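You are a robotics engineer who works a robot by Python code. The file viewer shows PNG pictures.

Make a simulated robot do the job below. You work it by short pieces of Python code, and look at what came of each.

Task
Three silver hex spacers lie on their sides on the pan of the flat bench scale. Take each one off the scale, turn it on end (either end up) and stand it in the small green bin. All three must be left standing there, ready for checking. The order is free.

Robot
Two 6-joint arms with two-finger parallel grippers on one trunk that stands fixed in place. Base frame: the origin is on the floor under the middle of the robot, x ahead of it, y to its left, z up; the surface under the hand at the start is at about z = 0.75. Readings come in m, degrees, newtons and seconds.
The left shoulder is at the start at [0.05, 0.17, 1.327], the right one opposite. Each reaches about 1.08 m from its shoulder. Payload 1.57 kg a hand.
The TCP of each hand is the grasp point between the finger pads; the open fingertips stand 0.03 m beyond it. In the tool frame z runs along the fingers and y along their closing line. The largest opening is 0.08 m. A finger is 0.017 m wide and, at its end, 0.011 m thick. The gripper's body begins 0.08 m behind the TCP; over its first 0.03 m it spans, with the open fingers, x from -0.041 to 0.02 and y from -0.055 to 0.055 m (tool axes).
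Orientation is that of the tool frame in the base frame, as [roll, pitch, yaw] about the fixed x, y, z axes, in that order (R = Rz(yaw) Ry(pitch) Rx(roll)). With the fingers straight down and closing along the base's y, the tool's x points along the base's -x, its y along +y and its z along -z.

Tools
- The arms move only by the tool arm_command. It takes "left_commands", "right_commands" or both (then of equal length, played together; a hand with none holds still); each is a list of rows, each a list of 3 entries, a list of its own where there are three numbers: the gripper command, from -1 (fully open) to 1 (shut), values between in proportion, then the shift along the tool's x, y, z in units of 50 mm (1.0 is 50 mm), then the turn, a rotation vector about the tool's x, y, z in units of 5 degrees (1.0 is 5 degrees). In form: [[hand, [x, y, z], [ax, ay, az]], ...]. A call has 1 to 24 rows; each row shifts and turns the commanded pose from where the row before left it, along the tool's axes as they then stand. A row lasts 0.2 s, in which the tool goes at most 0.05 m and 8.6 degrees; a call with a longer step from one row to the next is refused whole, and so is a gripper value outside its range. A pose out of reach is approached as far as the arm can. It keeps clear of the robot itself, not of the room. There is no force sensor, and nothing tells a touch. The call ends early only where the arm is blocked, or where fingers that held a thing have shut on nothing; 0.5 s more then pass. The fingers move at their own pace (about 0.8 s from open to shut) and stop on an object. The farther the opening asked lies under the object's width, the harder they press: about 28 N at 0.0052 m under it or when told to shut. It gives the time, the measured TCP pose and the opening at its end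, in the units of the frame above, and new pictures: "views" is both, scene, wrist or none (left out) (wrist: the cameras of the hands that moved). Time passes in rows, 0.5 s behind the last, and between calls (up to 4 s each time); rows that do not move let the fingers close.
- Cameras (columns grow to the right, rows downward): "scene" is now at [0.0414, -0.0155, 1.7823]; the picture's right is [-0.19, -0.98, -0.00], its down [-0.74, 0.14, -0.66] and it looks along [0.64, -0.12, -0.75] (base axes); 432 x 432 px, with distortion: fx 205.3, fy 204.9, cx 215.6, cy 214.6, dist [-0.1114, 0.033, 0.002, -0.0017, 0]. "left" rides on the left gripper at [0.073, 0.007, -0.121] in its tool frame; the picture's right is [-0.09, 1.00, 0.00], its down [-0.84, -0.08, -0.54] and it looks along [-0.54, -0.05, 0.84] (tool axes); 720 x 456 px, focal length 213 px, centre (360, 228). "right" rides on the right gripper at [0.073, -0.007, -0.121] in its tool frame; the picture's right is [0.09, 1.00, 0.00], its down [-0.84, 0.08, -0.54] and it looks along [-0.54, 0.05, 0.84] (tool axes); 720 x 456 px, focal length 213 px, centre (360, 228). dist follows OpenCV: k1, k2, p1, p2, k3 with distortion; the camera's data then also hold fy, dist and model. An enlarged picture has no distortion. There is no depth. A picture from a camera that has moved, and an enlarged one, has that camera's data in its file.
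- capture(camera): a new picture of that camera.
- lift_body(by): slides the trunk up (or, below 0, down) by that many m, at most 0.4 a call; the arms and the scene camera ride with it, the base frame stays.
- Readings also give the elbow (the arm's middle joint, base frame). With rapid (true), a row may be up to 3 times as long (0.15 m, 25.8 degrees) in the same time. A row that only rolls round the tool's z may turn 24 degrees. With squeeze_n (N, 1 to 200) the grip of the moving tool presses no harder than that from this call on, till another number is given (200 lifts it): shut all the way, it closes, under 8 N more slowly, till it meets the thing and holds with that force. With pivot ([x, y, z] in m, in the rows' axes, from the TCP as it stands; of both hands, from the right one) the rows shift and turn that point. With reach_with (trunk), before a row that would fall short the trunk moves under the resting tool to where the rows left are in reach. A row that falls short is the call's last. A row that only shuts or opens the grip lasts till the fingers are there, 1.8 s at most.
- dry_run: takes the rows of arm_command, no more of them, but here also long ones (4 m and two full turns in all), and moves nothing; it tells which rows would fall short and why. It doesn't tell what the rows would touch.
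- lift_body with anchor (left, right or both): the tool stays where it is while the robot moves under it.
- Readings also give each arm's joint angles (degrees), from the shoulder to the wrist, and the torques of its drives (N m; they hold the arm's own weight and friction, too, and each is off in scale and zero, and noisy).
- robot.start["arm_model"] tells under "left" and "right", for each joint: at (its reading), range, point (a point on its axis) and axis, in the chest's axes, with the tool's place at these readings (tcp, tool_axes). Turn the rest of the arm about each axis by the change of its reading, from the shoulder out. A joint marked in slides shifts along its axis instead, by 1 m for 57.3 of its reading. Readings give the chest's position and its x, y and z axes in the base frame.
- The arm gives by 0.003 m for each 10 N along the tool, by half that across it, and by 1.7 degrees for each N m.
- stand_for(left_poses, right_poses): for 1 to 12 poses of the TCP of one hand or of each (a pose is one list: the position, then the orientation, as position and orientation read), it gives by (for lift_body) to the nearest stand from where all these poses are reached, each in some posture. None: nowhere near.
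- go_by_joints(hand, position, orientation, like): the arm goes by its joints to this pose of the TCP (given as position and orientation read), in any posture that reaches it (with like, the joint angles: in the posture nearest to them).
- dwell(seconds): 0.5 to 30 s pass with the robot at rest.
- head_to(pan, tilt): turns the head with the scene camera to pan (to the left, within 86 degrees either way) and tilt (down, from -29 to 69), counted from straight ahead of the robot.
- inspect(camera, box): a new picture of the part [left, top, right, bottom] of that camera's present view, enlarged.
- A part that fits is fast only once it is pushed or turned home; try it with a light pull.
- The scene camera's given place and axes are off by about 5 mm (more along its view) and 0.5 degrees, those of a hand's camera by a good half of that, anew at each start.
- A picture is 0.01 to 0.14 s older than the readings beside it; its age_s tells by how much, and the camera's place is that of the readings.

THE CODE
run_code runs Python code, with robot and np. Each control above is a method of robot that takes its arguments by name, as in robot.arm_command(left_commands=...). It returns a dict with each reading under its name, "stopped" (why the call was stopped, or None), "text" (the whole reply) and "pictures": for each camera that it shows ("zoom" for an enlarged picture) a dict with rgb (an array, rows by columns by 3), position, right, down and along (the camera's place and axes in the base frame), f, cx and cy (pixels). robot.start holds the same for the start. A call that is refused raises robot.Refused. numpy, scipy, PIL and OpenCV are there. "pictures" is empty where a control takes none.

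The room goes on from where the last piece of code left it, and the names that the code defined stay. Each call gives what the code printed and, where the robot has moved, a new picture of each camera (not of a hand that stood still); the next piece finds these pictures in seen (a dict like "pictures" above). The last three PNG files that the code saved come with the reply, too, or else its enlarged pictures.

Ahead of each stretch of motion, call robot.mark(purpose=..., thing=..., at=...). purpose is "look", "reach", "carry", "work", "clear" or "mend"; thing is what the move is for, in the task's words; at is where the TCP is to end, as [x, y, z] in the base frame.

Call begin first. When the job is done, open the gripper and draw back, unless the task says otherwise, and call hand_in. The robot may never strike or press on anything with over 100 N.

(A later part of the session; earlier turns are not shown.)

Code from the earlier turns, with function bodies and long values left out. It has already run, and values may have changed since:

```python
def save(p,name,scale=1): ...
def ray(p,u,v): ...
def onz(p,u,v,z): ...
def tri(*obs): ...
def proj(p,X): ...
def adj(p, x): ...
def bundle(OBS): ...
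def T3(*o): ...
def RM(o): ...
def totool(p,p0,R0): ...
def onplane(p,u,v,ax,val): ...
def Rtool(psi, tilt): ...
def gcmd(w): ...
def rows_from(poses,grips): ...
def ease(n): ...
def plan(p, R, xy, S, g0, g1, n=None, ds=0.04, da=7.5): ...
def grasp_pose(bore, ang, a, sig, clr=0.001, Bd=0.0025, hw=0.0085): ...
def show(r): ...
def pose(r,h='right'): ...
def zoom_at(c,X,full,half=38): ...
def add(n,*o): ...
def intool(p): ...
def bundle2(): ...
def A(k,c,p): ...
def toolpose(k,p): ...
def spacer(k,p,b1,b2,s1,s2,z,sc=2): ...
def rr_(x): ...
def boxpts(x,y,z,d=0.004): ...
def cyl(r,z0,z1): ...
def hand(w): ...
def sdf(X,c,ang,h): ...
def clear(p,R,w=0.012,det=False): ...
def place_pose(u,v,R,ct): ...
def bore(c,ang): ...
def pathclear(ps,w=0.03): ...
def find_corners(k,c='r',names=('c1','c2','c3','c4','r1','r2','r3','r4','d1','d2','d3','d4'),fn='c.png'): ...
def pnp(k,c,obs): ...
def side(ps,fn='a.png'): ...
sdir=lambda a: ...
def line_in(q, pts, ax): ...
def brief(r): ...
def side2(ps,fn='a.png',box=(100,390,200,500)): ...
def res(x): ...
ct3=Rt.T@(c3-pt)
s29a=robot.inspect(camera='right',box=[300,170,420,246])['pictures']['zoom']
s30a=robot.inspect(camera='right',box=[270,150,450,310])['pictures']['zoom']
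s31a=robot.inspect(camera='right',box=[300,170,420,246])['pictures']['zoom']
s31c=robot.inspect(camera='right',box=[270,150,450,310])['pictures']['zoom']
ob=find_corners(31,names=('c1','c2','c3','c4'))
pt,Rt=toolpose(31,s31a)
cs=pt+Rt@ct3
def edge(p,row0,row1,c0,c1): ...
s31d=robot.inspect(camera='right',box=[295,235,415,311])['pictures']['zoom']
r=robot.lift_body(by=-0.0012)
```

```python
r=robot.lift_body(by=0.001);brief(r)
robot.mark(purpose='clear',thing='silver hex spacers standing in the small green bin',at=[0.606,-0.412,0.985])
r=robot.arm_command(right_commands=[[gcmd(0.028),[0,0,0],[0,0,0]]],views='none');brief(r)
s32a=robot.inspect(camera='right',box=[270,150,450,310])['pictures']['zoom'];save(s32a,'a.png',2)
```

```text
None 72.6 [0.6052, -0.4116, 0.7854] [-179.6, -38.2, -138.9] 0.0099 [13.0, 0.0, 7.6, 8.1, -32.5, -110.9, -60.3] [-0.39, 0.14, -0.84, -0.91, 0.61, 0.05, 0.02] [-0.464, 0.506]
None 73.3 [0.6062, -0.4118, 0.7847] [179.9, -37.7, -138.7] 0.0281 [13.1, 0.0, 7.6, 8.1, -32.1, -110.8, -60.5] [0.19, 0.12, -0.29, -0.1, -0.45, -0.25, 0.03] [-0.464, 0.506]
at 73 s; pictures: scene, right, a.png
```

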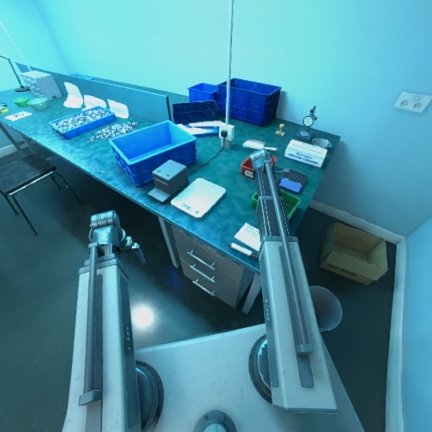

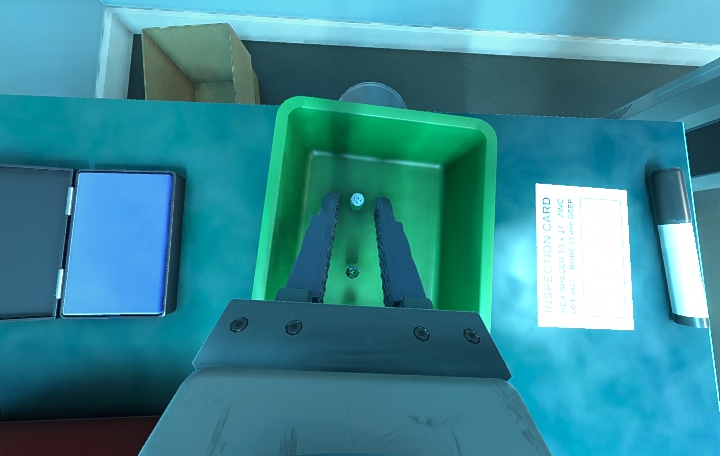

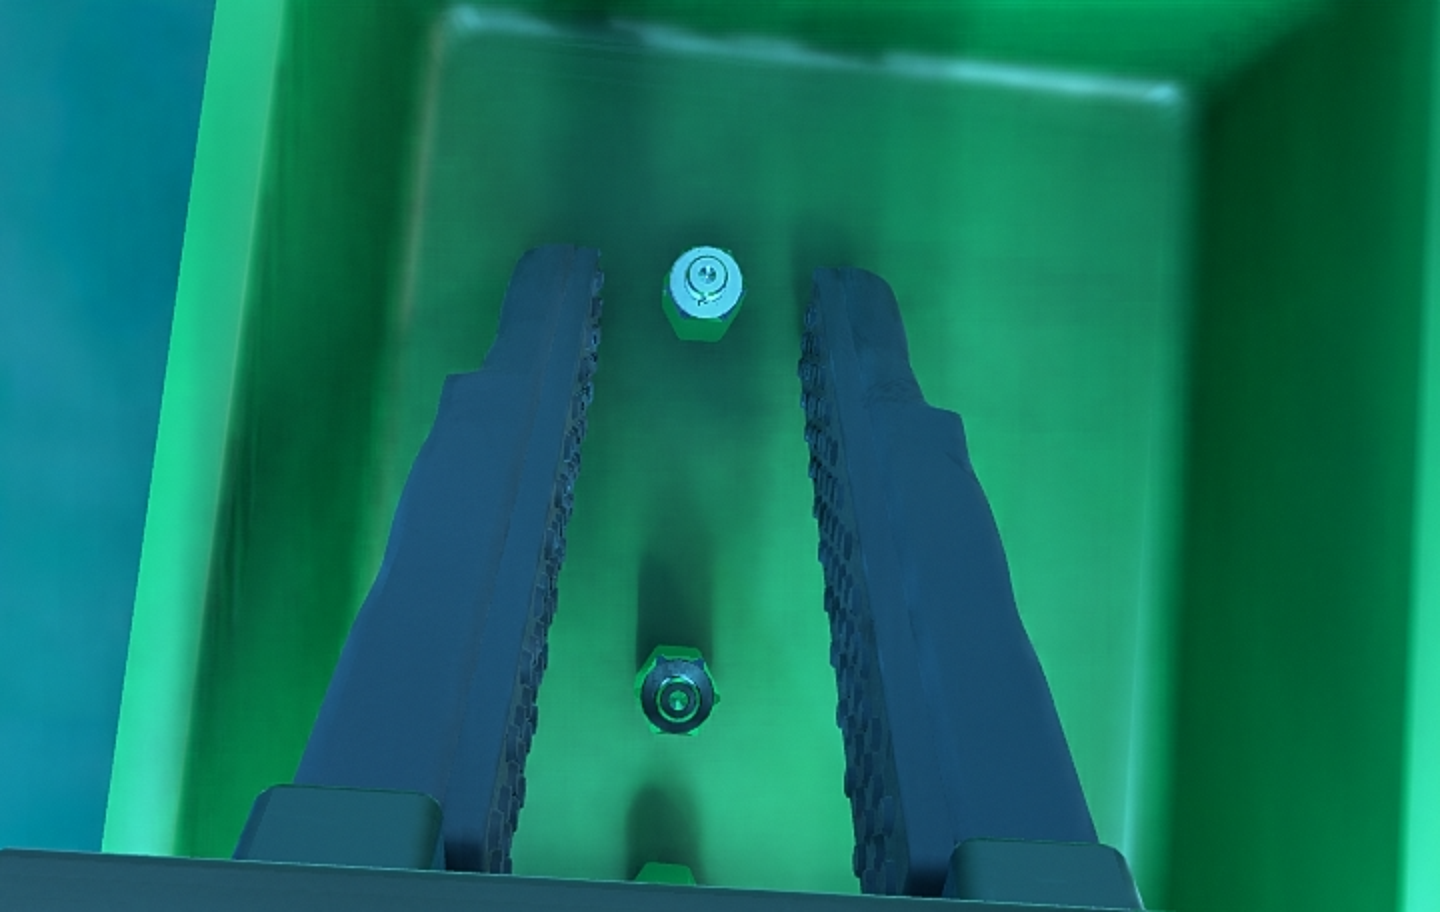

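```python
robot.mark(purpose='clear',thing='silver hex spacers standing in the small green bin',at=[0.652,-0.372,0.985])
r=robot.lift_body(by=0.20);brief(r)
pc,Rc=pose(r);rr,ps=plan(pc,Rc,pc+0.06*sdir(41),Rc,gcmd(0.028),-1,n=4)
r=robot.arm_command(right_commands=rr,views='both');brief(r)
fs=r['pictures']['scene'];fr=r['pictures']['right']
save(zoom_at('r',[0.62,-0.395,0.765],fr,55),'a.png',2)
save(zoom_at('s',[0.70,-0.2,0.76],fs,70),'b.png',2)
```

```text
None 76.1 [0.6082, -0.412, 0.9847] [179.9, -37.7, -138.7] 0.0281 [13.1, 0.0, 7.6, 8.1, -32.1, -110.8, -60.5] [-0.19, 0.13, 0.11, -0.05, -0.6, -0.38, 0.01] [-0.664, 0.306]
None 77.2 [0.6512, -0.3719, 0.9839] [179.9, -37.9, -138.6] 0.0797 [9.1, 0.0, 8.7, 9.2, -30.9, -113.1, -56.9] [-0.32, 0.13, -0.45, -0.33, -0.42, -0.33, 0.03] [-0.664, 0.306]
at 77 s; pictures: scene, right, left, a.png, b.png
```

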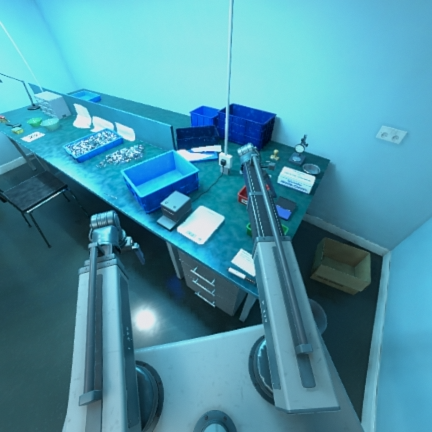

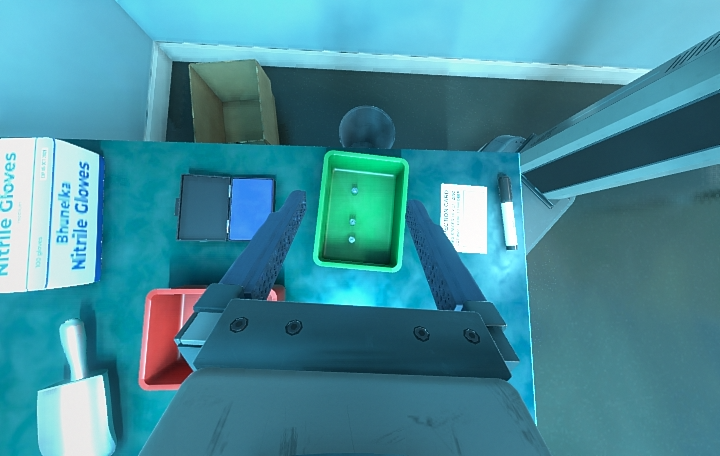

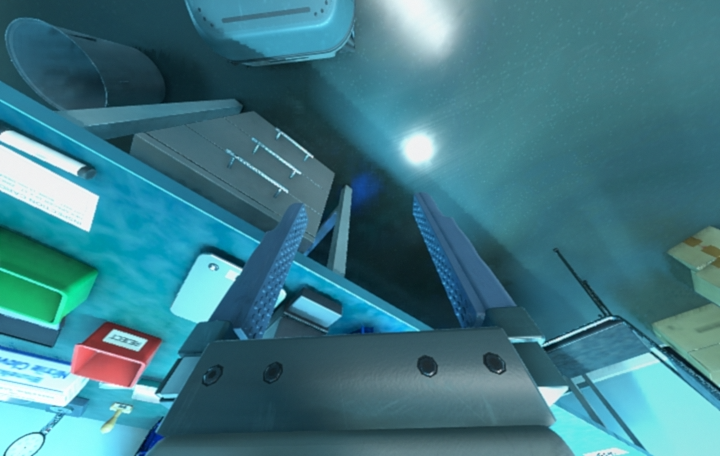

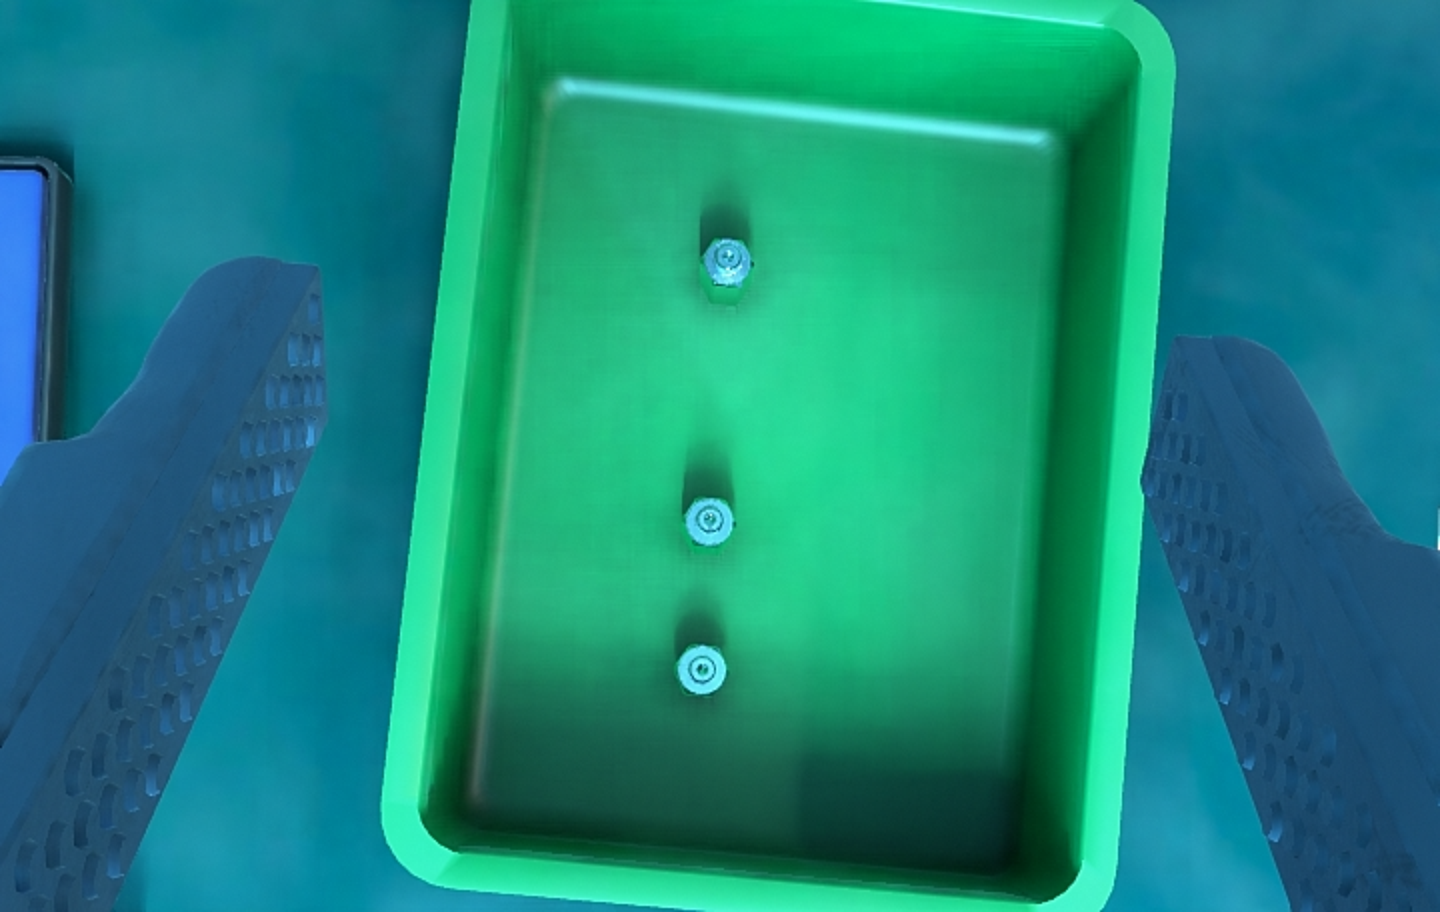

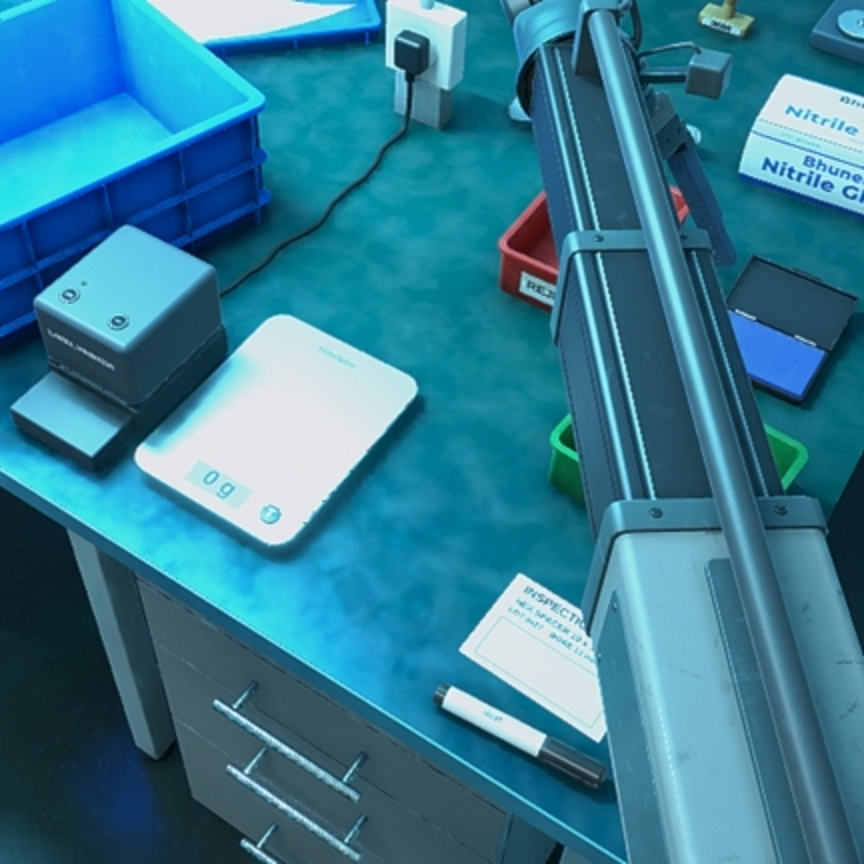

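Request:
hand_in()

```text
Handed in.
```

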